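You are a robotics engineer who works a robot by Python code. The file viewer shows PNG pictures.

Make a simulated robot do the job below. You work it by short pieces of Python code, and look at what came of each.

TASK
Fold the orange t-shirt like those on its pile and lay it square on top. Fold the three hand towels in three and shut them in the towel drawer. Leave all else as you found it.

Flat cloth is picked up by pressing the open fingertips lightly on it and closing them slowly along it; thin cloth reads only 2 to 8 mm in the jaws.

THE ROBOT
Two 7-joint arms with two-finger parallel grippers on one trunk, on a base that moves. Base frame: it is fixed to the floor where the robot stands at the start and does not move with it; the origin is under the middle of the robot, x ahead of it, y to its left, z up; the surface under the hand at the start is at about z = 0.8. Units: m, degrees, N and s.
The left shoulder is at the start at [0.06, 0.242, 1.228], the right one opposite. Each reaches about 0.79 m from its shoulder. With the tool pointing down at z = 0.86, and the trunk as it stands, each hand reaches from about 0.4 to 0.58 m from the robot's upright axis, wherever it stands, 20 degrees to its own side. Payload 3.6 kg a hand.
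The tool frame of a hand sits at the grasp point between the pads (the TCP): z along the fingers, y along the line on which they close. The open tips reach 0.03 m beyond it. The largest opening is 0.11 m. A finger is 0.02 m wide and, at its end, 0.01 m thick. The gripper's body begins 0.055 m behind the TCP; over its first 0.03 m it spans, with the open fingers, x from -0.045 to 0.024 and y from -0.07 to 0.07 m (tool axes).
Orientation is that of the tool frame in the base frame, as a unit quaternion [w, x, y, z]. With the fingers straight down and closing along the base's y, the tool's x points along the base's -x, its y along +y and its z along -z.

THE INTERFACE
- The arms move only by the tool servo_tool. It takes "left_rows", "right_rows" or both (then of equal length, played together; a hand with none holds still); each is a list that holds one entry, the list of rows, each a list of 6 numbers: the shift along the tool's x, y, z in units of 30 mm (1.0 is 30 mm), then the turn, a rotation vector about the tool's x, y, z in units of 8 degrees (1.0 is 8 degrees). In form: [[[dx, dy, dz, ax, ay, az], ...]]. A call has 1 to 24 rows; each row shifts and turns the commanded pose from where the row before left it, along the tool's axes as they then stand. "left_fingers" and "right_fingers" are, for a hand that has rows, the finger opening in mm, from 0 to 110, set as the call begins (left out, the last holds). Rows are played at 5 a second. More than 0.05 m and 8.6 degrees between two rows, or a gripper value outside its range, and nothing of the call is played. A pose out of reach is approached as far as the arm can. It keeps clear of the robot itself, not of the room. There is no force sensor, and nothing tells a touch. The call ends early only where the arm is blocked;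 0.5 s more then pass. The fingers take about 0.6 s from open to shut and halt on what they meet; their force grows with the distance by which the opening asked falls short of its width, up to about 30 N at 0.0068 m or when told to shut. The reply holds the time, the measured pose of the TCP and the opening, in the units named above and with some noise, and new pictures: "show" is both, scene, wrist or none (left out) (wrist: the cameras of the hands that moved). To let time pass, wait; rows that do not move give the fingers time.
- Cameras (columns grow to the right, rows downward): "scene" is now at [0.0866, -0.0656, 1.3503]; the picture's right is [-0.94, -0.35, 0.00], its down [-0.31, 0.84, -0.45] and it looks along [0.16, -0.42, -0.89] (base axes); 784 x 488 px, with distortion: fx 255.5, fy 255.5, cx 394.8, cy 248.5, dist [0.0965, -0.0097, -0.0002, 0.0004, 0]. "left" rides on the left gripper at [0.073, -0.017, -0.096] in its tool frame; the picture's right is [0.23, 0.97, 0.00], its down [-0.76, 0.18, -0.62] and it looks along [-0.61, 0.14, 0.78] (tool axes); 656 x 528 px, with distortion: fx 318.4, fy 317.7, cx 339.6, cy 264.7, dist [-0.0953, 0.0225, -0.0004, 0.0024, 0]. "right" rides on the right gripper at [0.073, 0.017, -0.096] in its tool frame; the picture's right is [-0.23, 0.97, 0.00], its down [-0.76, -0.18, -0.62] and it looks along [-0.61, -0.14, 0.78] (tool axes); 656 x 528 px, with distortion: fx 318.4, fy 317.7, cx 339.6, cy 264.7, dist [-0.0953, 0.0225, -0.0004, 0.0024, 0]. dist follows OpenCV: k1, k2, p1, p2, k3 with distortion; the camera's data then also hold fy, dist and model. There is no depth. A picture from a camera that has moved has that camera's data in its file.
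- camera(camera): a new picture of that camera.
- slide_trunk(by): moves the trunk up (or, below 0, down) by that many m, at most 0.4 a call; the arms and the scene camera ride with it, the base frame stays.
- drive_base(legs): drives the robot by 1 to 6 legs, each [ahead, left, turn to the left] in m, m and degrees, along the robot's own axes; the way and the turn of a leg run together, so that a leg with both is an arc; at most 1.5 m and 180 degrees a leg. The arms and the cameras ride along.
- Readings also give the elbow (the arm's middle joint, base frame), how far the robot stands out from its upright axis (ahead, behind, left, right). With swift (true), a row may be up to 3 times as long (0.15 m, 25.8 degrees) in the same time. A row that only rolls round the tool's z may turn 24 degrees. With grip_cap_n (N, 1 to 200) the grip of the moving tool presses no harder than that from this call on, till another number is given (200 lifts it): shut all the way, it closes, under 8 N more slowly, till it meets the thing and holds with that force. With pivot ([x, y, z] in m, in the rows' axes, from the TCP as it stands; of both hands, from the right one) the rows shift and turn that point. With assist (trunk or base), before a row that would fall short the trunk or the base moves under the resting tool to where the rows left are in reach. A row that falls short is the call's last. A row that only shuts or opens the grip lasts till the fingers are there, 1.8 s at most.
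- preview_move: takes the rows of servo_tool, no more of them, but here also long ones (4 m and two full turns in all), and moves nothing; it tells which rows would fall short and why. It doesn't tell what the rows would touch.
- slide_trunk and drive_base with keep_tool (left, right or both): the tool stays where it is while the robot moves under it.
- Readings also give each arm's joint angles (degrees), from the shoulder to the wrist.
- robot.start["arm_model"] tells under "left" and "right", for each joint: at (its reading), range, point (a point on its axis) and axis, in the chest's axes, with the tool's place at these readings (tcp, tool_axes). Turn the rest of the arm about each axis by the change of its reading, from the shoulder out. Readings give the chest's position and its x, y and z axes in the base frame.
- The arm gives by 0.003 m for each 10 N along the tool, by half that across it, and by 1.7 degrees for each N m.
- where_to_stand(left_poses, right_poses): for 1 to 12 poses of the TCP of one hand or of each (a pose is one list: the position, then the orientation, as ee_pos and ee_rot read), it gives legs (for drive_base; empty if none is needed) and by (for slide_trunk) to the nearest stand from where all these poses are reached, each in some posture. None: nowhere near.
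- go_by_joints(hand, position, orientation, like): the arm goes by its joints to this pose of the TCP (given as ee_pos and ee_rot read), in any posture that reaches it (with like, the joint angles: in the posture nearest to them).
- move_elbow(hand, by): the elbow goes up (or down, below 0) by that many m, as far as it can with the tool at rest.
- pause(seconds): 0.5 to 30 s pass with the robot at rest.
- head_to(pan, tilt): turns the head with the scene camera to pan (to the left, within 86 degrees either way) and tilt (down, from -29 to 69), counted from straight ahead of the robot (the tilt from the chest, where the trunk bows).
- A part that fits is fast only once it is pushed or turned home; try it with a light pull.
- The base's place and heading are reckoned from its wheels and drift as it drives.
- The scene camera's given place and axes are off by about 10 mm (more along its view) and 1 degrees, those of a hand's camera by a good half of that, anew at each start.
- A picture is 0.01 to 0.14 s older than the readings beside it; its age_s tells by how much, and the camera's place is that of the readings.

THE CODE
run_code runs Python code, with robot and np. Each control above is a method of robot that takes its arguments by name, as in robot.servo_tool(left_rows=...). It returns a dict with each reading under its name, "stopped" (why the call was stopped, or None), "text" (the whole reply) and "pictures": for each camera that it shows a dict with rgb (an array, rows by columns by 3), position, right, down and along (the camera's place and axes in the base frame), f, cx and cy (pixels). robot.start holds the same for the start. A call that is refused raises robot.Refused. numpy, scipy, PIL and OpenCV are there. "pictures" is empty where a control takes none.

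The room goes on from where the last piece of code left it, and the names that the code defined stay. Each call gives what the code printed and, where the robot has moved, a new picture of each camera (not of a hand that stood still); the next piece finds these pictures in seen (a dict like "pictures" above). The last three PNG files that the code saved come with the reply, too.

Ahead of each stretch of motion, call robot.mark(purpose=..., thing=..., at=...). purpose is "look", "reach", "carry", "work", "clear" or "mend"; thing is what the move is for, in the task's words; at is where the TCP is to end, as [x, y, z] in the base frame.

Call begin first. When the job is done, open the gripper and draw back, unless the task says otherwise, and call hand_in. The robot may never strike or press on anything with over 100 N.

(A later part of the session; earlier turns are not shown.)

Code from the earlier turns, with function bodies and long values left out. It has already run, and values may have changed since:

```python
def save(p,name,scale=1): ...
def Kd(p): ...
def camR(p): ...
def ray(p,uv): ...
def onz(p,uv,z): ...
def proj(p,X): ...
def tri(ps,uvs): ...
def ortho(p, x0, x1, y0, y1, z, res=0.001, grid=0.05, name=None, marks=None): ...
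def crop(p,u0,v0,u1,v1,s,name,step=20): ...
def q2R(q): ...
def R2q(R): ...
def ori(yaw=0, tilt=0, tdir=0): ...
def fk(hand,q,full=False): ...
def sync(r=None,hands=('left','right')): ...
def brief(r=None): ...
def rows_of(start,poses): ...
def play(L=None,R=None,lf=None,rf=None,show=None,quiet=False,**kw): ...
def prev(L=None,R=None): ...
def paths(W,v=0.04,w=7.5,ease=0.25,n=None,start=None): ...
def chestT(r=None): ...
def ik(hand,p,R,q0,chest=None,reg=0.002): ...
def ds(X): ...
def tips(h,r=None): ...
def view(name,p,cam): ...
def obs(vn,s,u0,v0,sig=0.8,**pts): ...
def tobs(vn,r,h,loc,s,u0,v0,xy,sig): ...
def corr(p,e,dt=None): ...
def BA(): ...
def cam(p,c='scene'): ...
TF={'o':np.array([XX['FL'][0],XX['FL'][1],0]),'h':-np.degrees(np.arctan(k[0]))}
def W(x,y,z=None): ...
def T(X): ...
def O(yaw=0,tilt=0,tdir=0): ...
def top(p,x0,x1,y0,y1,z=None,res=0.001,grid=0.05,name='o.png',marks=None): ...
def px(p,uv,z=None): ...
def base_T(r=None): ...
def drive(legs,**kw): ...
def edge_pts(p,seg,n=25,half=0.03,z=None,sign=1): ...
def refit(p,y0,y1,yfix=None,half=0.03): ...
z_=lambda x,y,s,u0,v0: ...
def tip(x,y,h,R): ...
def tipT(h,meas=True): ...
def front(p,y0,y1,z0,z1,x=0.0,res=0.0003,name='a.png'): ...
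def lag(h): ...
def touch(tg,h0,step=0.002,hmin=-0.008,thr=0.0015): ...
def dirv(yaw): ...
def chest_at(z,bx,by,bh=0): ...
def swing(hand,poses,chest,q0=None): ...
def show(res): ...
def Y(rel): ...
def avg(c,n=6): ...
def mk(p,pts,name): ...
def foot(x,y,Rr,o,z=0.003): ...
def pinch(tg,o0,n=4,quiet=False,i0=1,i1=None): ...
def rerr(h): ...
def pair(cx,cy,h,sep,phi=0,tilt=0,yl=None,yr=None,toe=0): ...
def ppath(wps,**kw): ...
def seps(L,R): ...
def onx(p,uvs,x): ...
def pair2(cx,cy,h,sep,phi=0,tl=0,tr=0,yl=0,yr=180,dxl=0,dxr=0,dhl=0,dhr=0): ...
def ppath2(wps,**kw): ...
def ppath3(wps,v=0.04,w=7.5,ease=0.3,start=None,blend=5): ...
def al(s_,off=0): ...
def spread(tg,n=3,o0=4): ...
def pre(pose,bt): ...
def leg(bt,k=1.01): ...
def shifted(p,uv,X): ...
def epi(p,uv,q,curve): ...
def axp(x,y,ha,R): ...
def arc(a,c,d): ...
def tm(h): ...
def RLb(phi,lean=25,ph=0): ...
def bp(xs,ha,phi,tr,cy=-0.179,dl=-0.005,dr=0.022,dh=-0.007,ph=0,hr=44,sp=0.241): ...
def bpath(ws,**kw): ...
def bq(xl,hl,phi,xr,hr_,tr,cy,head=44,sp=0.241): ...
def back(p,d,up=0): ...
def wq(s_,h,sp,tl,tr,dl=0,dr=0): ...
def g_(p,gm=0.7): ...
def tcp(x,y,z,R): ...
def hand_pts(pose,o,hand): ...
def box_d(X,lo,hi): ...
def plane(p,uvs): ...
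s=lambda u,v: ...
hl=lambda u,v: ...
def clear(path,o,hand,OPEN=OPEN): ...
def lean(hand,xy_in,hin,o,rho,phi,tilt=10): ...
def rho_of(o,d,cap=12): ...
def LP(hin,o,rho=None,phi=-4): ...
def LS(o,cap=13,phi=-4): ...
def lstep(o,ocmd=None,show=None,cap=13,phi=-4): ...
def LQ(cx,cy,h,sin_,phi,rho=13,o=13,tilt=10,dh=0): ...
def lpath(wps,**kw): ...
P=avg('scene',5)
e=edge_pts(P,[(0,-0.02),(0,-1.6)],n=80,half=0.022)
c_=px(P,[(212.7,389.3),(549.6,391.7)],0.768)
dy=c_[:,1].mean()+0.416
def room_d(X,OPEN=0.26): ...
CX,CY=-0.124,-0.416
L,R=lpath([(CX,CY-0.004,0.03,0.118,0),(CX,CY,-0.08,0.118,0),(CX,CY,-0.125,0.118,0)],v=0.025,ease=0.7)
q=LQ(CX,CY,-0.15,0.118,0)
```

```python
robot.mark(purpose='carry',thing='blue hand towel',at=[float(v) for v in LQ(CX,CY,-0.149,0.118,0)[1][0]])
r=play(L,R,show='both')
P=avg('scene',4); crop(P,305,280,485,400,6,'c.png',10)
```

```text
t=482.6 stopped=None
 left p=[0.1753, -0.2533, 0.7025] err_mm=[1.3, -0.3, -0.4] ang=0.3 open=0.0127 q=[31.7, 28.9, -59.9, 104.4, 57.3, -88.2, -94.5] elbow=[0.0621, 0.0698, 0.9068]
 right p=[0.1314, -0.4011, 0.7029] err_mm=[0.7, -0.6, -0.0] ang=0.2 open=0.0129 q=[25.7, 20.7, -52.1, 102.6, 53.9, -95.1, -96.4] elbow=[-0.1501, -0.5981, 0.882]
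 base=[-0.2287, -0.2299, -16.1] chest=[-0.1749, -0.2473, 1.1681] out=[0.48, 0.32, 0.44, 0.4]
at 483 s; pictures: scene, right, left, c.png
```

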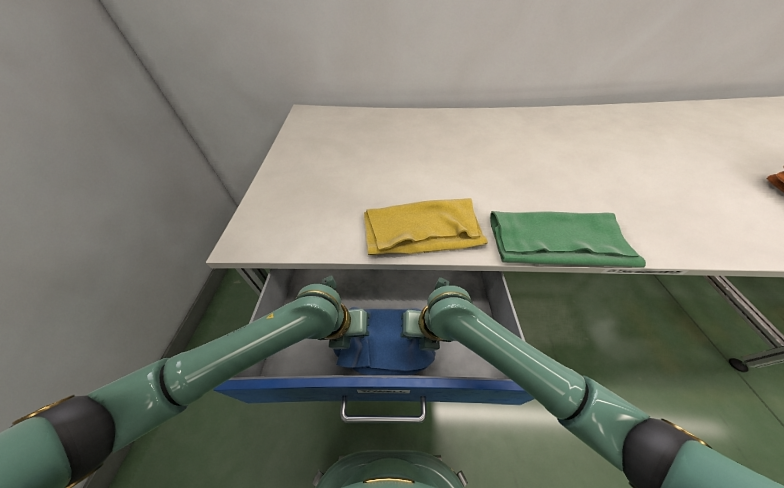

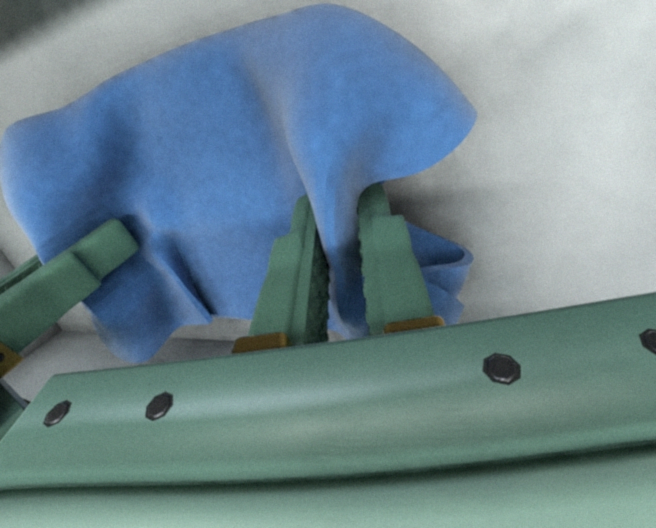

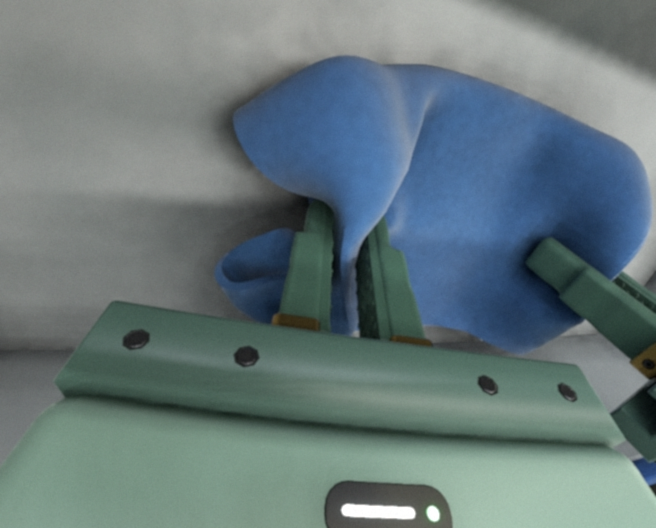

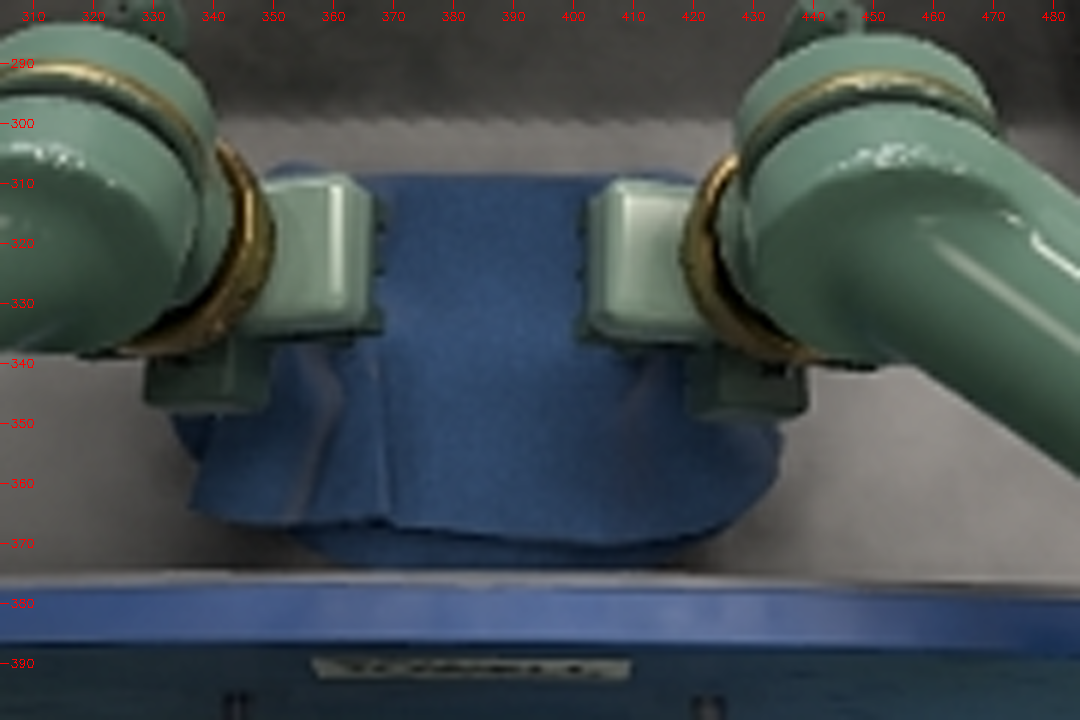

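```python
def ldown(cx,cy,h0,sin_,phi,step=0.003,hmin=-0.165,thr=0.0012,**kw):
    h=h0
    while True:
        q=LQ(cx,cy,h,sin_,phi,**kw); r=play([q[0]]*2,[q[1]]*2,quiet=True)
        print('h %.4f lag %.4f %.4f'%(h,lag('left'),lag('right')),r['time'])
        if max(lag('left'),lag('right'))>thr or h<=hmin or r['stopped']: return h
        h-=step
hh=ldown(CX,CY,-0.142,0.118,0,step=0.004)
```

```text
h -0.1420 lag 0.0004 0.0001 483.3
h -0.1460 lag 0.0019 0.0009 483.8
at 484 s; pictures: scene, right, left
```

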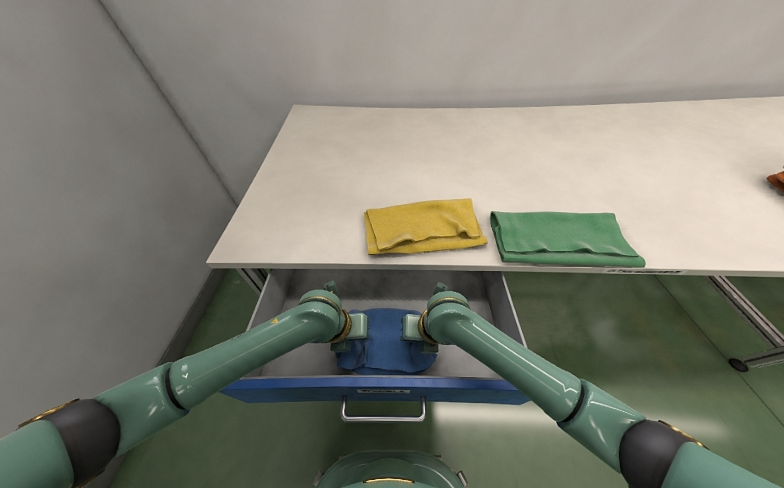

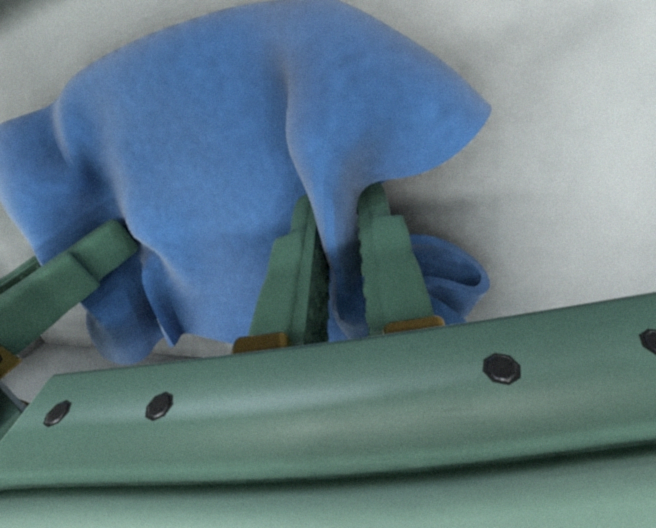

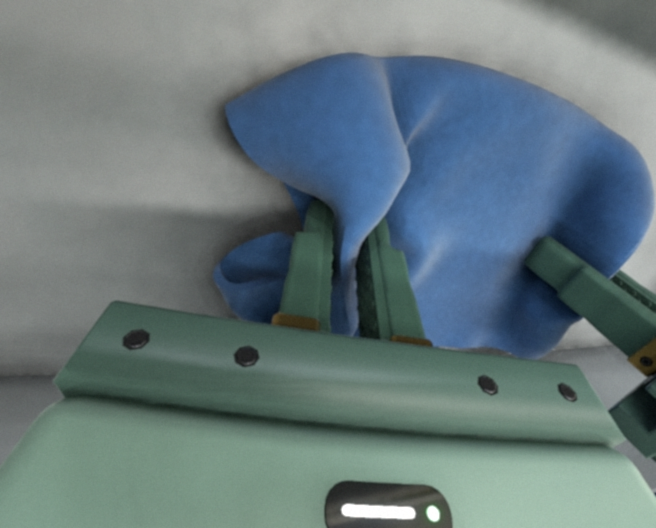

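```python
robot.mark(purpose='clear',thing='blue hand towel (let go, spreading its ends)',at=[float(v) for v in LQ(CX,CY,-0.146,0.118,0,rho=5,o=70)[1][0]])
IN={'left':(CX,CY+0.059),'right':(CX,CY-0.059)}; HIN={'left':-0.146,'right':-0.147}; d=0.008
for o in (24,38,54): lstep(o,phi=0)
r=lstep(70,phi=0,show='both')
P=avg('scene',4); crop(P,295,280,475,400,6,'c.png',10)
```

```text
484.6 24 0.0239 0.0241 lag 0.0013 0.0015 [-0.01  0.03  0.1 ] [ 0.29 -0.13  0.08]
485.4 38 0.0379 0.0381 lag 0.0011 0.0012 [-0.05 -0.13  0.1 ] [ 0.22 -0.    0.08]
486.2 54 0.0538 0.0541 lag 0.0009 0.0014 [-0.1  -0.01 -0.03] [ 0.16 -0.13  0.15]
487.0 70 0.0696 0.0701 lag 0.0009 0.0009 [-0.02 -0.01 -0.05] [ 0.08 -0.15  0.14]
at 487 s; pictures: scene, right, left, c.png
```

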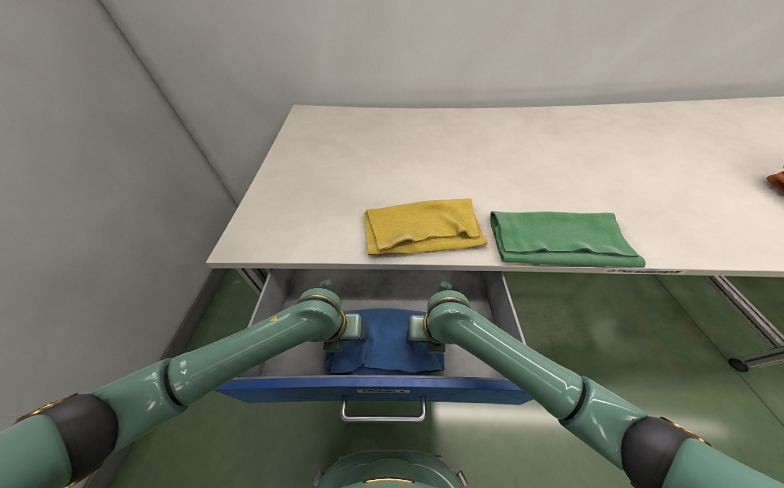

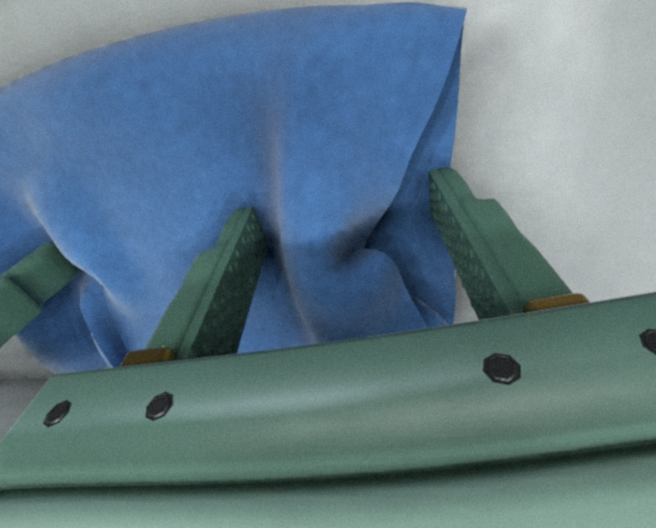

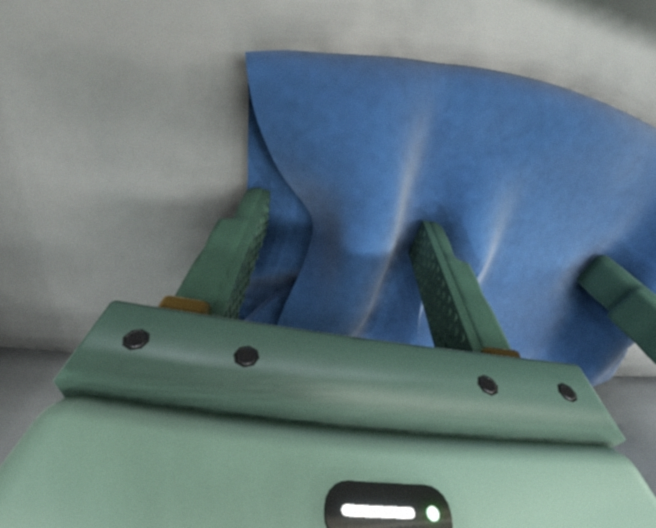

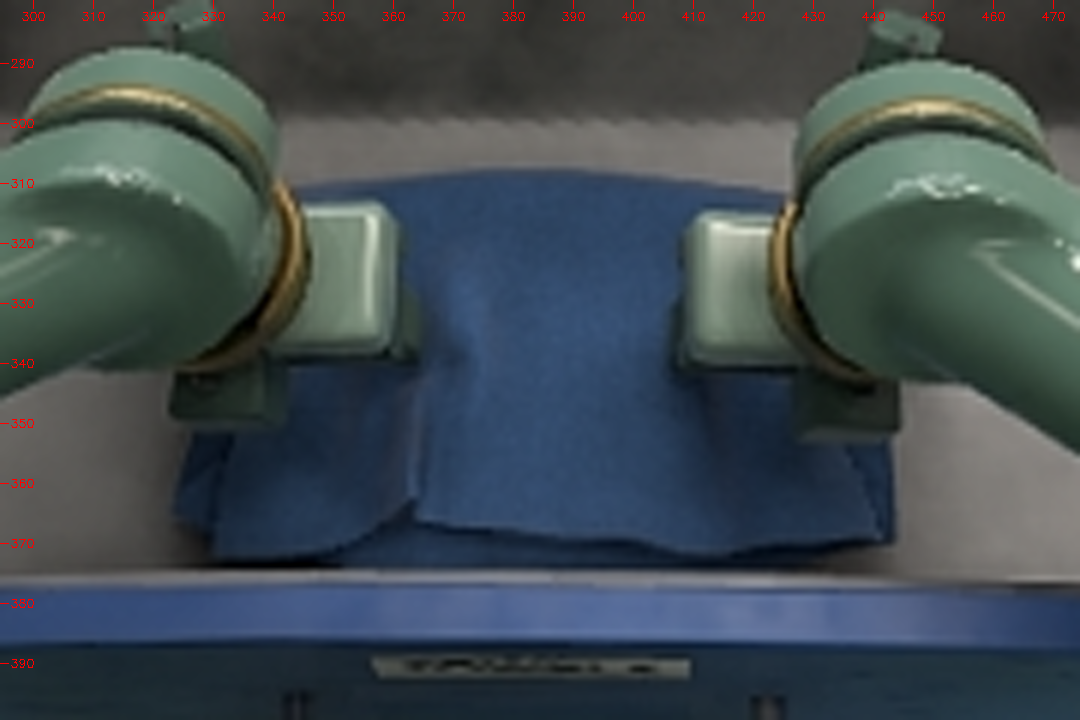

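```python
robot.mark(purpose='work',thing='blue hand towel (smooth its ends)',at=[float(v) for v in LQ(CX,CY,-0.142,0.26,0,rho=0,o=70)[1][0]])
L,R=lpath([(CX,CY,-0.1425,0.130,0,1,70,10,-0.001),(CX,CY,-0.1425,0.19,0,0,70,10,-0.001),(CX,CY,-0.143,0.255,0,0,70,10,-0.001)],v=0.012,w=3,ease=0.3)
print(len(L)); rr=prev(L,R); clear(L,0.07,'left'); clear(R,0.07,'right')
if 'every row' in rr['text']:
    r=play(L,R,show='both'); print(lag('left'),lag('right'))
    P=avg('scene',4); crop(P,295,280,475,400,6,'c.png',10)
```

```text
9
PREVIEW: every row is in reach
left {'table': (np.float64(0.04), 2), 'front': (np.float64(0.041), 6), 'sideL': (np.float64(0.042), 8), 'sideR': (np.float64(0.319), 1), 'bar': (np.float64(0.111), 6)}
right {'table': (np.float64(0.04), 6), 'front': (np.float64(0.041), 0), 'sideL': (np.float64(0.316), 1), 'sideR': (np.float64(0.045), 8), 'bar': (np.float64(0.111), 6)}
t=489.3 stopped=None
 left p=[0.2006, -0.1664, 0.6889] err_mm=[1.1, -0.3, 0.6] ang=0.2 open=0.0699 q=[32.1, 37.0, -60.9, 105.1, 57.7, -94.5, -94.2] elbow=[0.0671, 0.109, 0.9269]
 right p=[0.1058, -0.4876, 0.6871] err_mm=[0.7, -0.1, -0.2] ang=0.2 open=0.0701 q=[24.5, 28.4, -51.2, 104.1, 53.2, -102.1, -96.2] elbow=[-0.1701, -0.6341, 0.8951]
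 base=[-0.2287, -0.2299, -16.1] chest=[-0.175, -0.2472, 1.1686] out=[0.48, 0.32, 0.48, 0.44]
0.0006192856329644281 -0.00018071436703548382
at 489 s; pictures: scene, right, left, c.png
```

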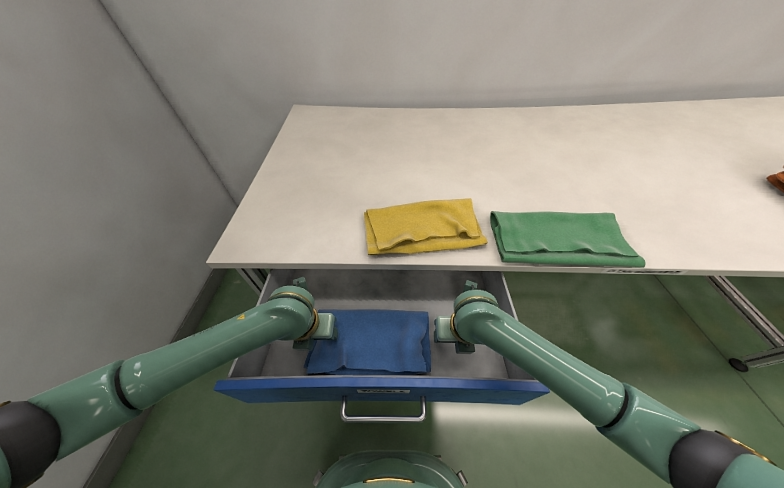

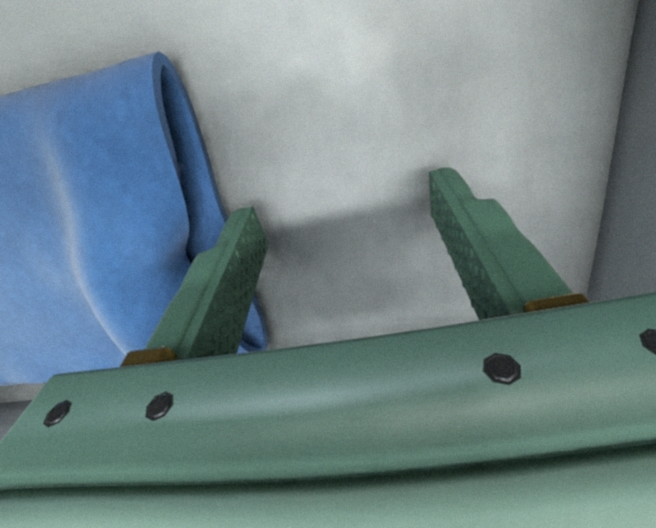

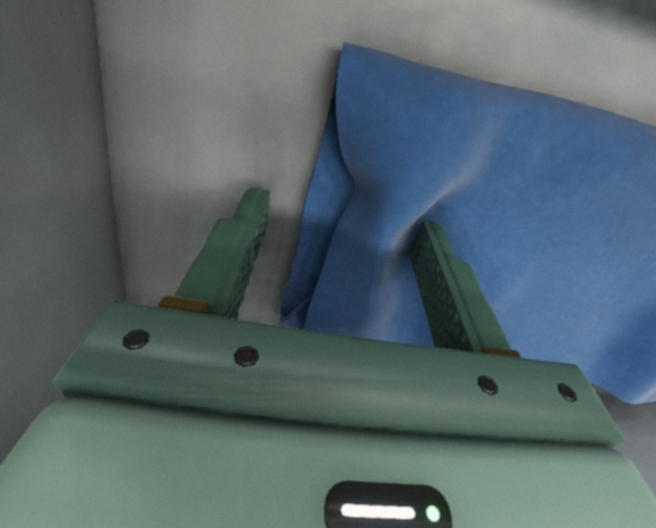

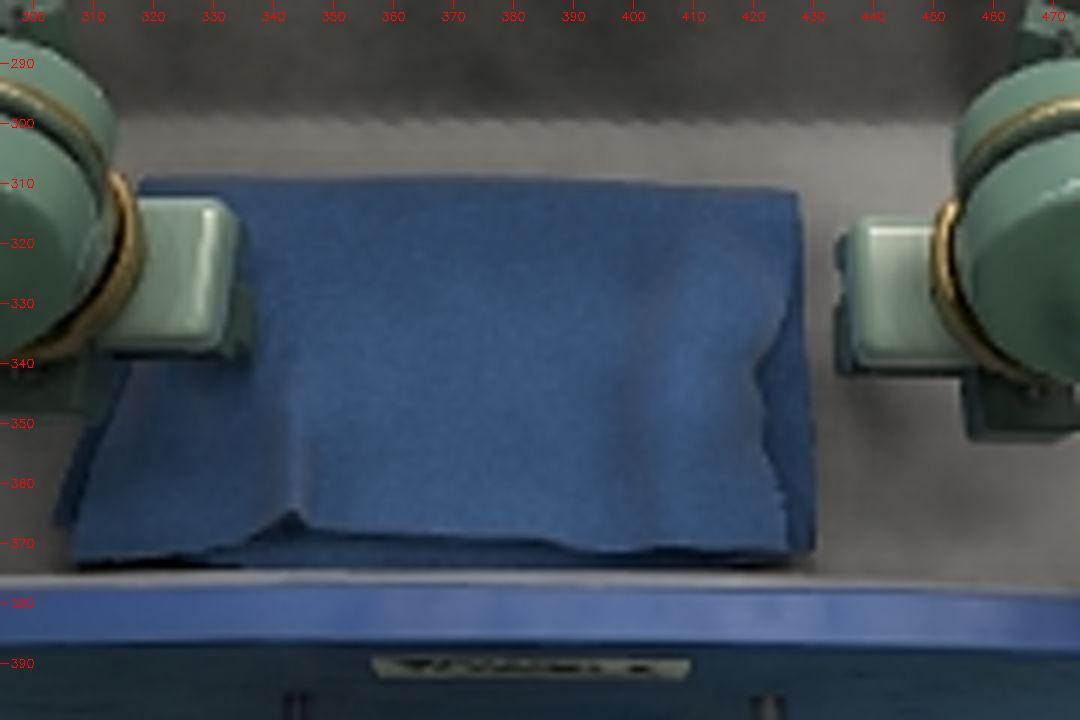

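```python
top(P,-0.02,0.28,-0.72,-0.30,z=0.815,res=0.0005,grid=0.02,name='a.png')
top(P,-0.26,0.02,-0.66,-0.16,z=0.657,res=0.0005,grid=0.02,name='b.png')
crop(P,355,190,495,265,7,'c.png',10)
```

```text
at 489 s; pictures: a.png, b.png, c.png
```

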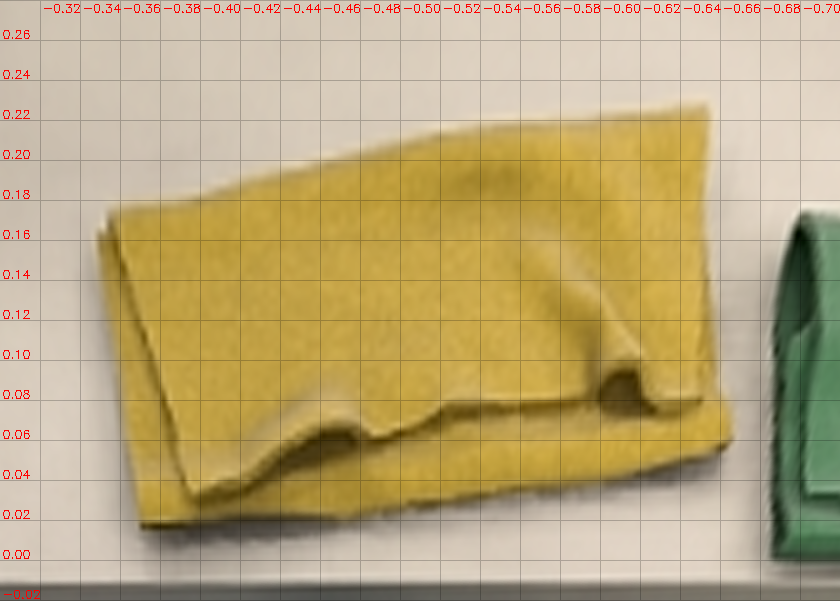

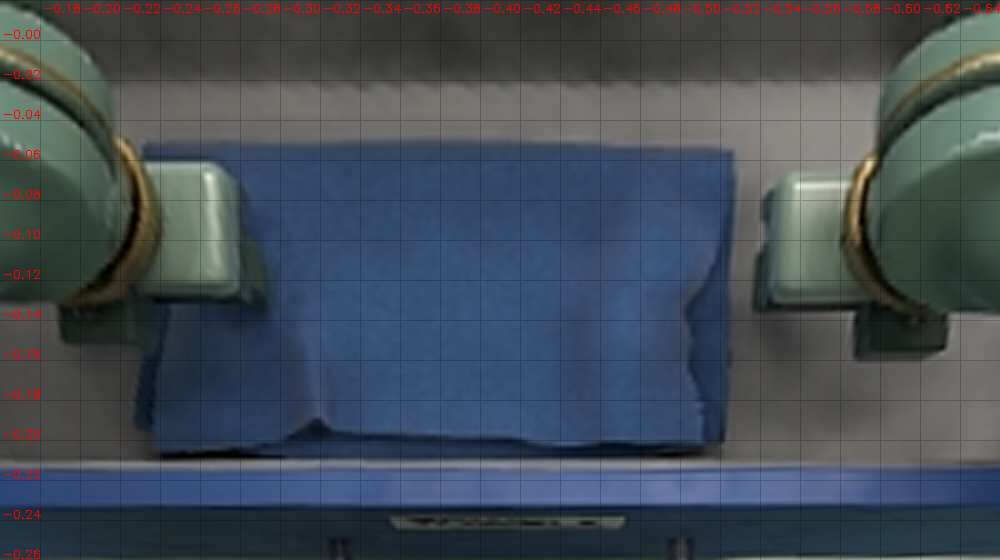

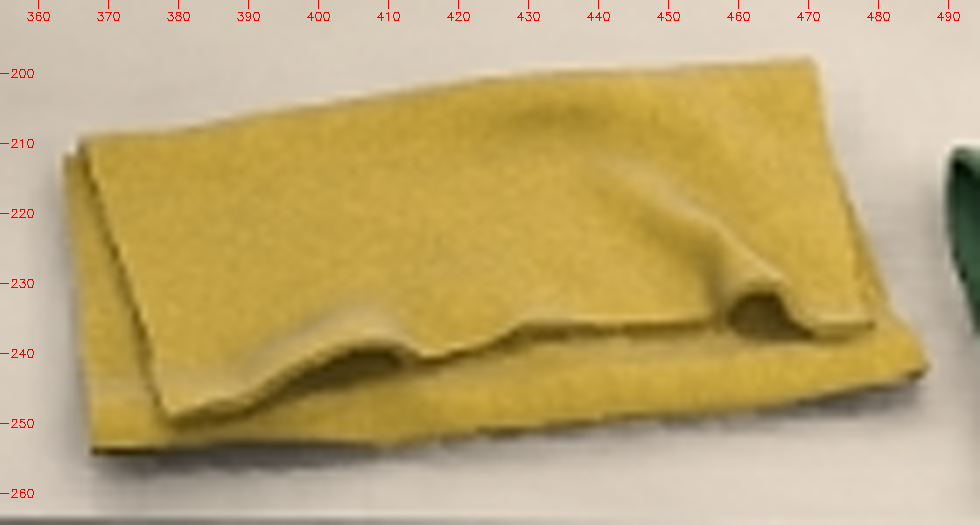

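```python
YC=(0.118,-0.506); YP=8
robot.mark(purpose='reach',thing='yellow hand towel',at=[float(v) for v in LQ(*YC,0.011,0.12,YP,0,70)[1][0]])
L,R=lpath([(CX,CY,-0.10,0.25,0,0,70),(-0.112,-0.435,0.0,0.20,1,0,70),(-0.03,-0.47,0.075,0.15,4,0,70),(0.07,-0.497,0.085,0.125,7,0,70),(*YC,0.065,0.12,YP,0,70)],v=0.04,ease=0.5)
print(len(L)); rr=prev(L,R); clear(L,0.07,'left'); clear(R,0.07,'right')
if 'every row' in rr['text']:
    r=play(L,R,show='both')
    HL=avg('left',4); HR=avg('right',4); P=avg('scene',4)
    top(HL,-0.02,0.26,-0.56,-0.28,z=0.812,res=0.0004,grid=0.02,name='a.png')
    top(HR,0.0,0.28,-0.73,-0.45,z=0.812,res=0.0004,grid=0.02,name='b.png')
    crop(P,280,280,460,400,6,'c.png',10)
```

```text
16
PREVIEW: every row is in reach
left {'table': (np.float64(0.041), 0), 'front': (np.float64(0.042), 0), 'sideL': (np.float64(0.047), 0), 'sideR': (np.float64(0.272), 15), 'bar': (np.float64(0.118), 0)}
right {'table': (np.float64(0.041), 0), 'front': (np.float64(0.042), 0), 'sideL': (np.float64(0.376), 0), 'sideR': (np.float64(0.051), 0), 'bar': (np.float64(0.117), 0)}
t=493.0 stopped=None
 left p=[0.3744, -0.3842, 0.8967] err_mm=[0.8, -1.1, 0.4] ang=0.5 open=0.0698 q=[75.8, -4.0, -55.2, 50.4, 78.4, -114.5, -92.2] elbow=[0.1762, -0.144, 1.0561]
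 right p=[0.3452, -0.582, 0.8965] err_mm=[0.8, -1.0, 0.2] ang=0.4 open=0.0701 q=[69.6, 13.0, -40.5, 59.7, 79.0, -117.8, -122.0] elbow=[0.0301, -0.6112, 1.03]
 base=[-0.2288, -0.2299, -16.1] chest=[-0.1748, -0.2472, 1.1679] out=[0.73, 0.32, 0.3, 0.37]
at 493 s; pictures: scene, right, left, a.png, b.png, c.png
```

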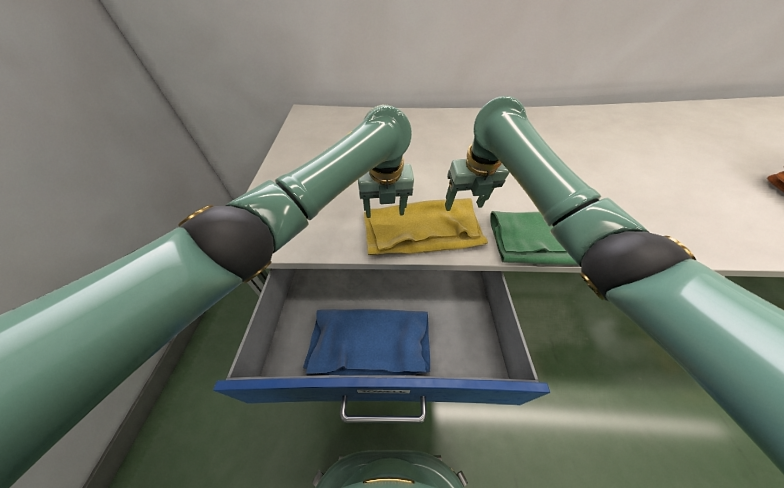

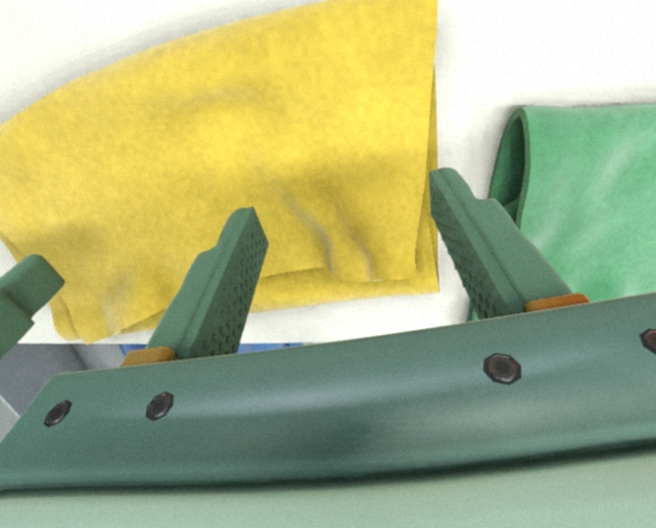

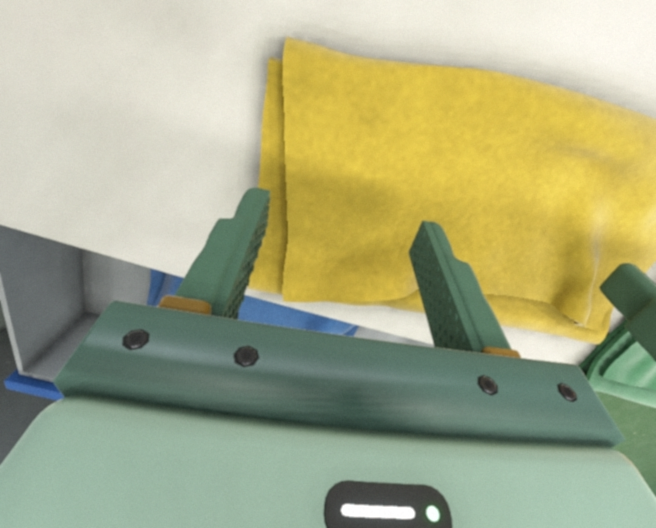

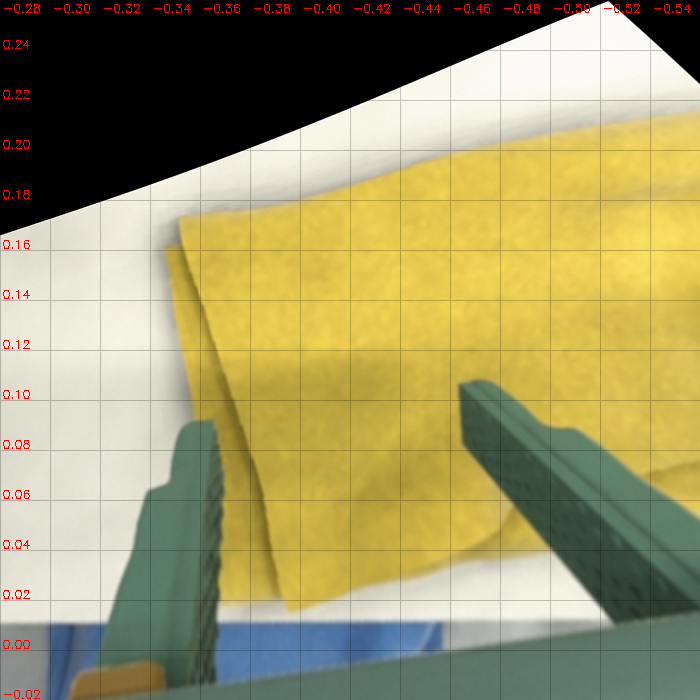

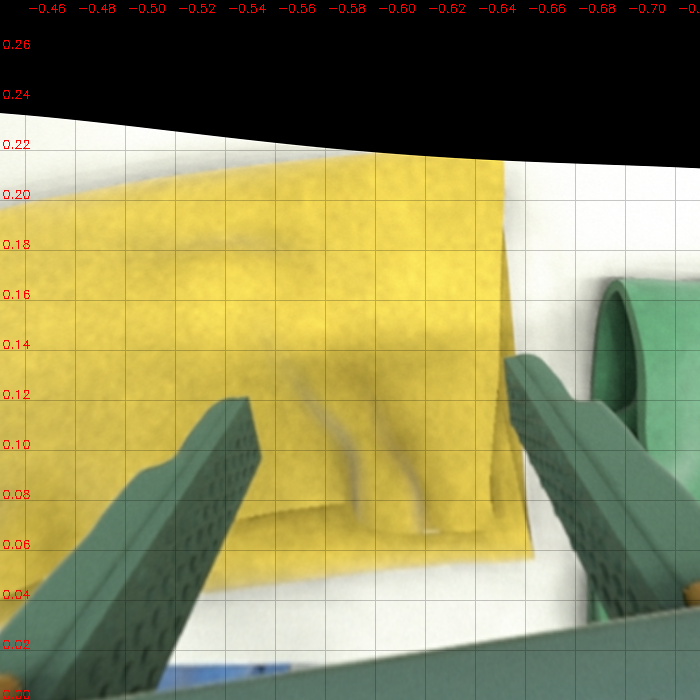

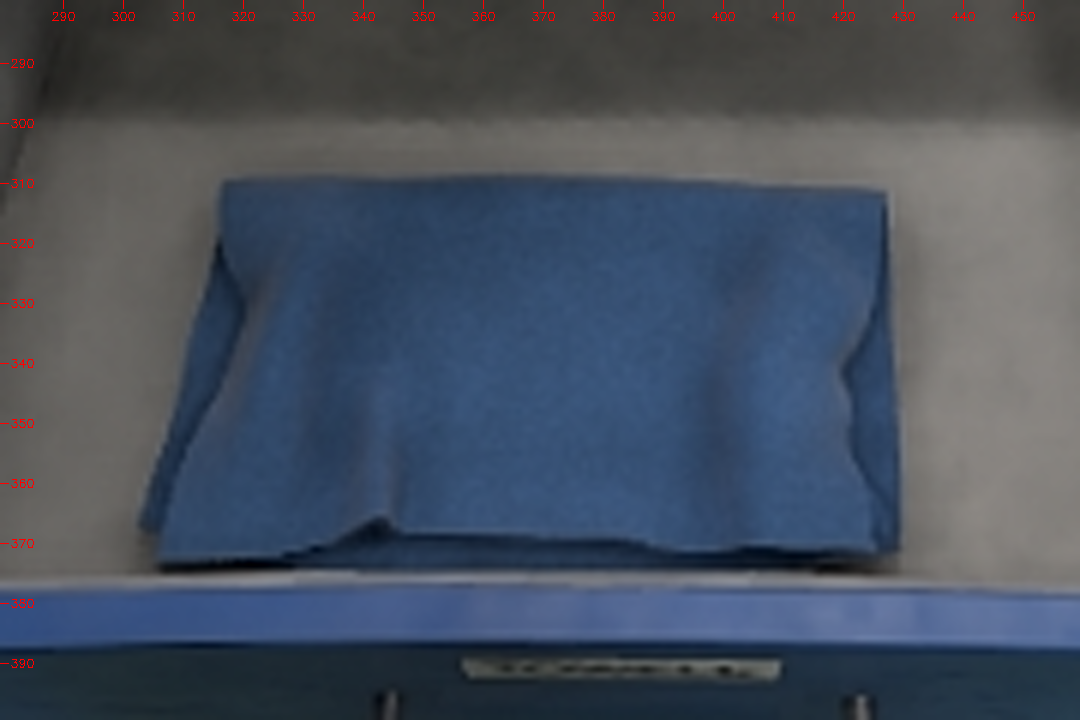

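```python
YP=8.5
IN={'left':(0.112,-0.462),'right':(0.1265,-0.559)}; HIN={'left':0.0085,'right':0.0078}
dfun=lambda o:0.001+0.003*(72-o)/59
def LS(o,cap=13,phi=0): return [lean(h,IN[h],HIN[h],o,rho_of(o,dfun(o),cap),phi) for h in('left','right')]
a1=[lean(h,IN[h],0.04,72,0.7,YP) for h in('left','right')]; a2=LS(72,phi=YP)
L,R=paths({'left':[a1[0],a2[0]],'right':[a1[1],a2[1]]},v=0.014,ease=0.7)
st=[LS(o,phi=YP) for o in (58,44,30,18,13)]
rr=prev(L+[s[0] for s in st],R+[s[1] for s in st])
if 'every row' in rr['text']:
    r=play(L+L[-1:],R+R[-1:],lf=72,rf=72,show='both'); print(lag('left'),lag('right'),rerr('left'),rerr('right'))
```

```text
PREVIEW: every row is in reach
t=494.8 stopped=None
 left p=[0.3719, -0.3982, 0.8429] err_mm=[0.6, -1.0, 3.6] ang=0.3 open=0.0718 q=[73.7, -8.2, -57.9, 39.7, 70.6, -100.3, -100.2] elbow=[0.162, -0.1641, 1.047]
 right p=[0.3471, -0.5772, 0.8424] err_mm=[0.5, -0.9, 3.8] ang=0.4 open=0.0722 q=[66.5, 11.5, -42.5, 53.8, 71.8, -105.7, -130.1] elbow=[0.0259, -0.6011, 1.015]
 base=[-0.2288, -0.2299, -16.1] chest=[-0.1763, -0.2464, 1.1684] out=[0.73, 0.32, 0.3, 0.36]
0.003621482638551443 0.003821482638551421 [0.14 0.27 0.03] [-0.08  0.19 -0.34]
at 495 s; pictures: scene, right, left
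```

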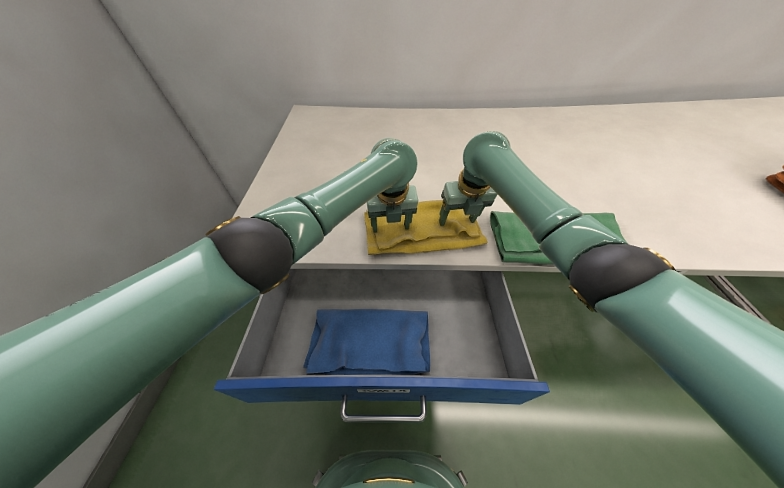

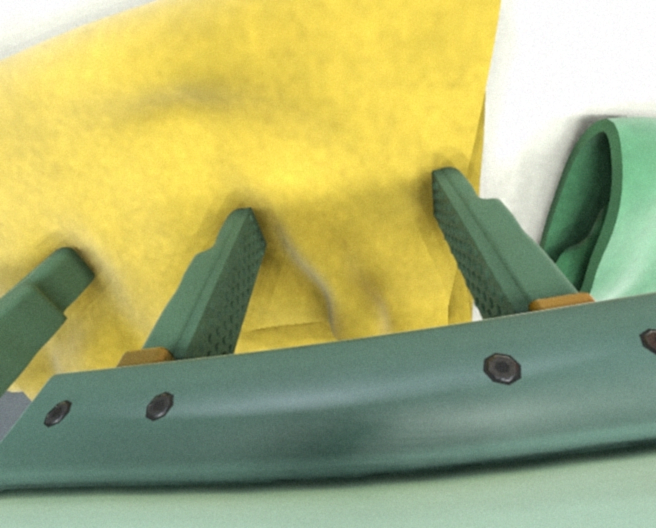

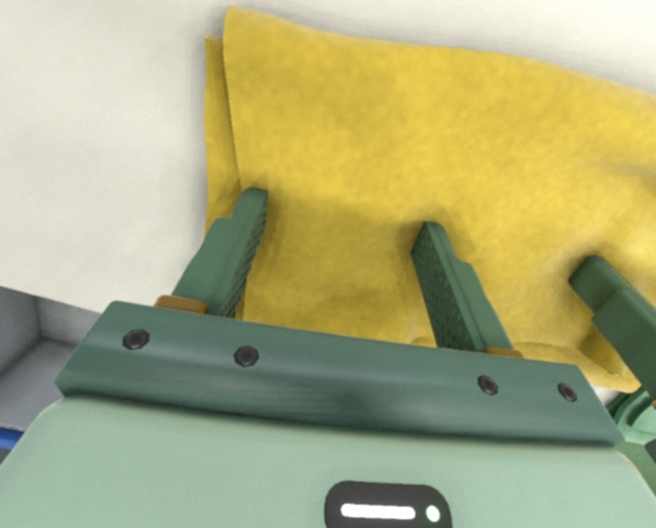

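```python
robot.mark(purpose='carry',thing='yellow hand towel',at=[float(v) for v in W(-0.128,-0.44,0.70)])
for o in (58,44,30,19): lstep(o,phi=YP)
r=lstep(13,ocmd=0,phi=YP,show='both')
```

```text
495.8 58 0.0575 0.0567 lag 0.0040 0.0041 [0.29 0.31 0.23] [-0.02  0.25 -0.29]
496.6 44 0.0428 0.0432 lag 0.0043 0.0044 [0.26 0.28 0.22] [-0.23  0.31 -0.17]
498.0 30 0.0329 0.0297 lag 0.0050 0.0048 [0.21 0.18 0.38] [-0.1   0.17 -0.1 ]
499.2 19 0.0193 0.0199 lag 0.0063 0.0055 [-0.09  0.05  0.26] [-0.5   0.12 -0.15]
500.2 13 0.0134 0.0126 lag 0.0064 0.0059 [0.19 0.35 0.34] [-0.18  0.42  0.1 ]
at 500 s; pictures: scene, right, left
```

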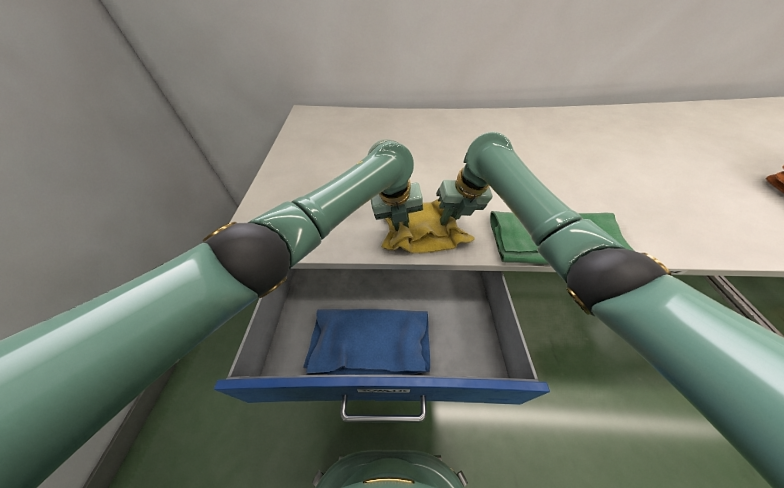

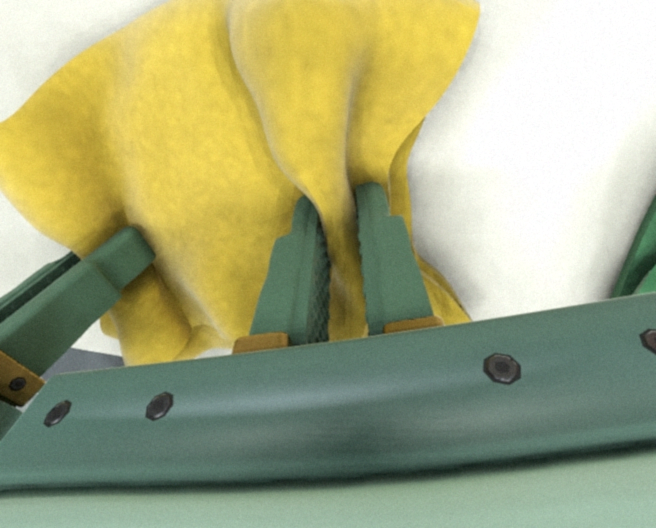

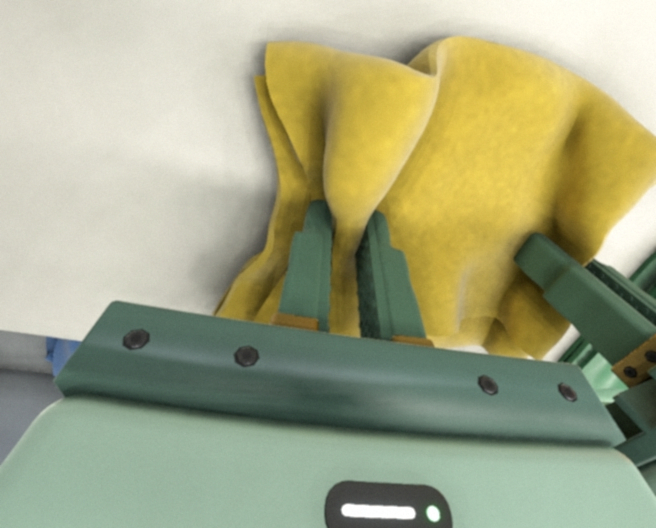

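```python
CX,CY=-0.128,-0.380; SI=0.098; RHO=10
robot.mark(purpose='carry',thing='yellow hand towel',at=[float(v) for v in LQ(CX,CY,-0.128,SI,0,RHO)[1][0]])
L,R=lpath([(0.116,-0.510,0.05,SI,8.5,RHO),(0.08,-0.50,0.095,SI,7,RHO),(-0.03,-0.45,0.10,SI,3,RHO),(-0.115,-0.395,0.05,SI,0.5,RHO),(CX,CY,-0.03,SI,0,RHO),(CX,CY,-0.095,SI,0,RHO)],v=0.028,ease=0.6)
print(len(L)); rr=prev(L,R); clear(L,0.013,'left'); clear(R,0.013,'right')
if 'every row' in rr['text']:
    r=play(L[:7],R[:7],quiet=True,show='both'); print(r['left_opening'],r['right_opening'],tipT('left'))
    P=avg('scene',3); crop(P,340,150,520,270,6,'c.png',10)
```

```text
26
PREVIEW: every row is in reach
left {'table': (np.float64(0.013), 0), 'front': (np.float64(0.042), 25), 'sideL': (np.float64(0.103), 25), 'sideR': (np.float64(0.239), 0), 'bar': (np.float64(0.136), 25)}
right {'table': (np.float64(0.012), 0), 'front': (np.float64(0.042), 25), 'sideL': (np.float64(0.255), 25), 'sideR': (np.float64(0.128), 0), 'bar': (np.float64(0.124), 25)}
0.0133 0.0125 [ 0.0714 -0.4397  0.0932]
at 502 s; pictures: scene, right, left, c.png
```

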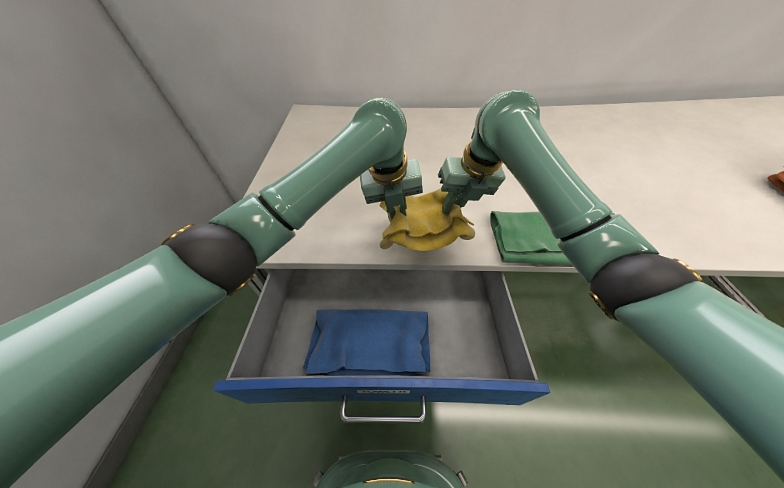

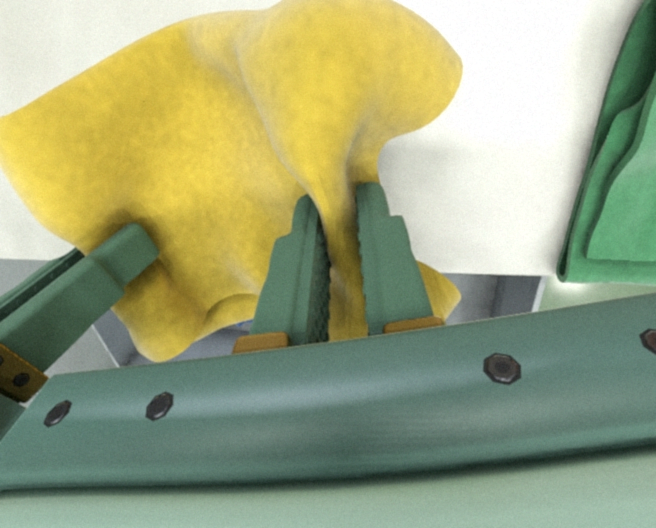

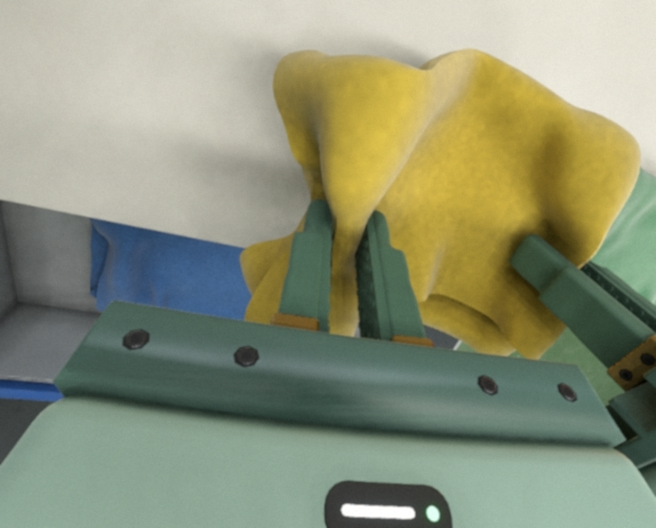

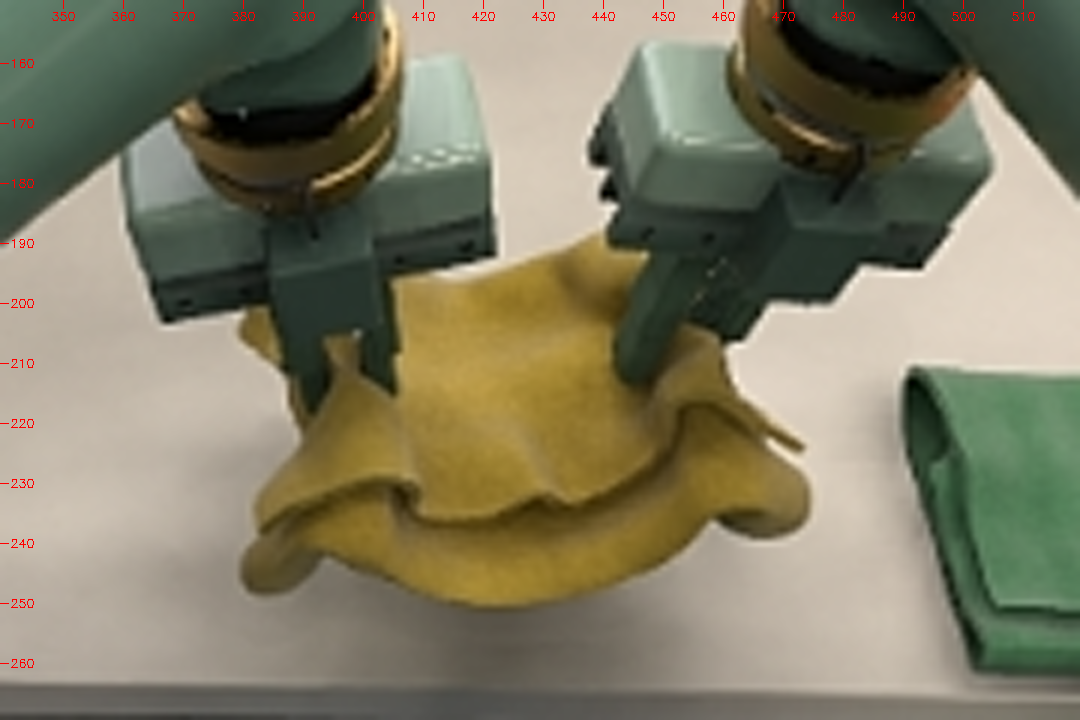

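```python
r=play(L[7:],R[7:],show='both')
P=avg('scene',4); crop(P,280,280,460,400,6,'c.png',10)
```

```text
t=506.6 stopped=None
 left p=[0.1775, -0.2284, 0.7332] err_mm=[0.4, -0.1, -0.6] ang=0.2 open=0.0132 q=[30.3, 31.5, -55.4, 111.7, 61.9, -99.1, -90.7] elbow=[0.059, 0.085, 0.9099]
 right p=[0.141, -0.3547, 0.734] err_mm=[0.8, -0.8, 0.2] ang=0.3 open=0.0124 q=[36.6, 16.7, -64.2, 102.7, 59.2, -103.9, -80.2] elbow=[-0.0959, -0.588, 0.8982]
 base=[-0.2287, -0.2299, -16.1] chest=[-0.1749, -0.247, 1.1681] out=[0.47, 0.32, 0.46, 0.37]
at 507 s; pictures: scene, right, left, c.png
```

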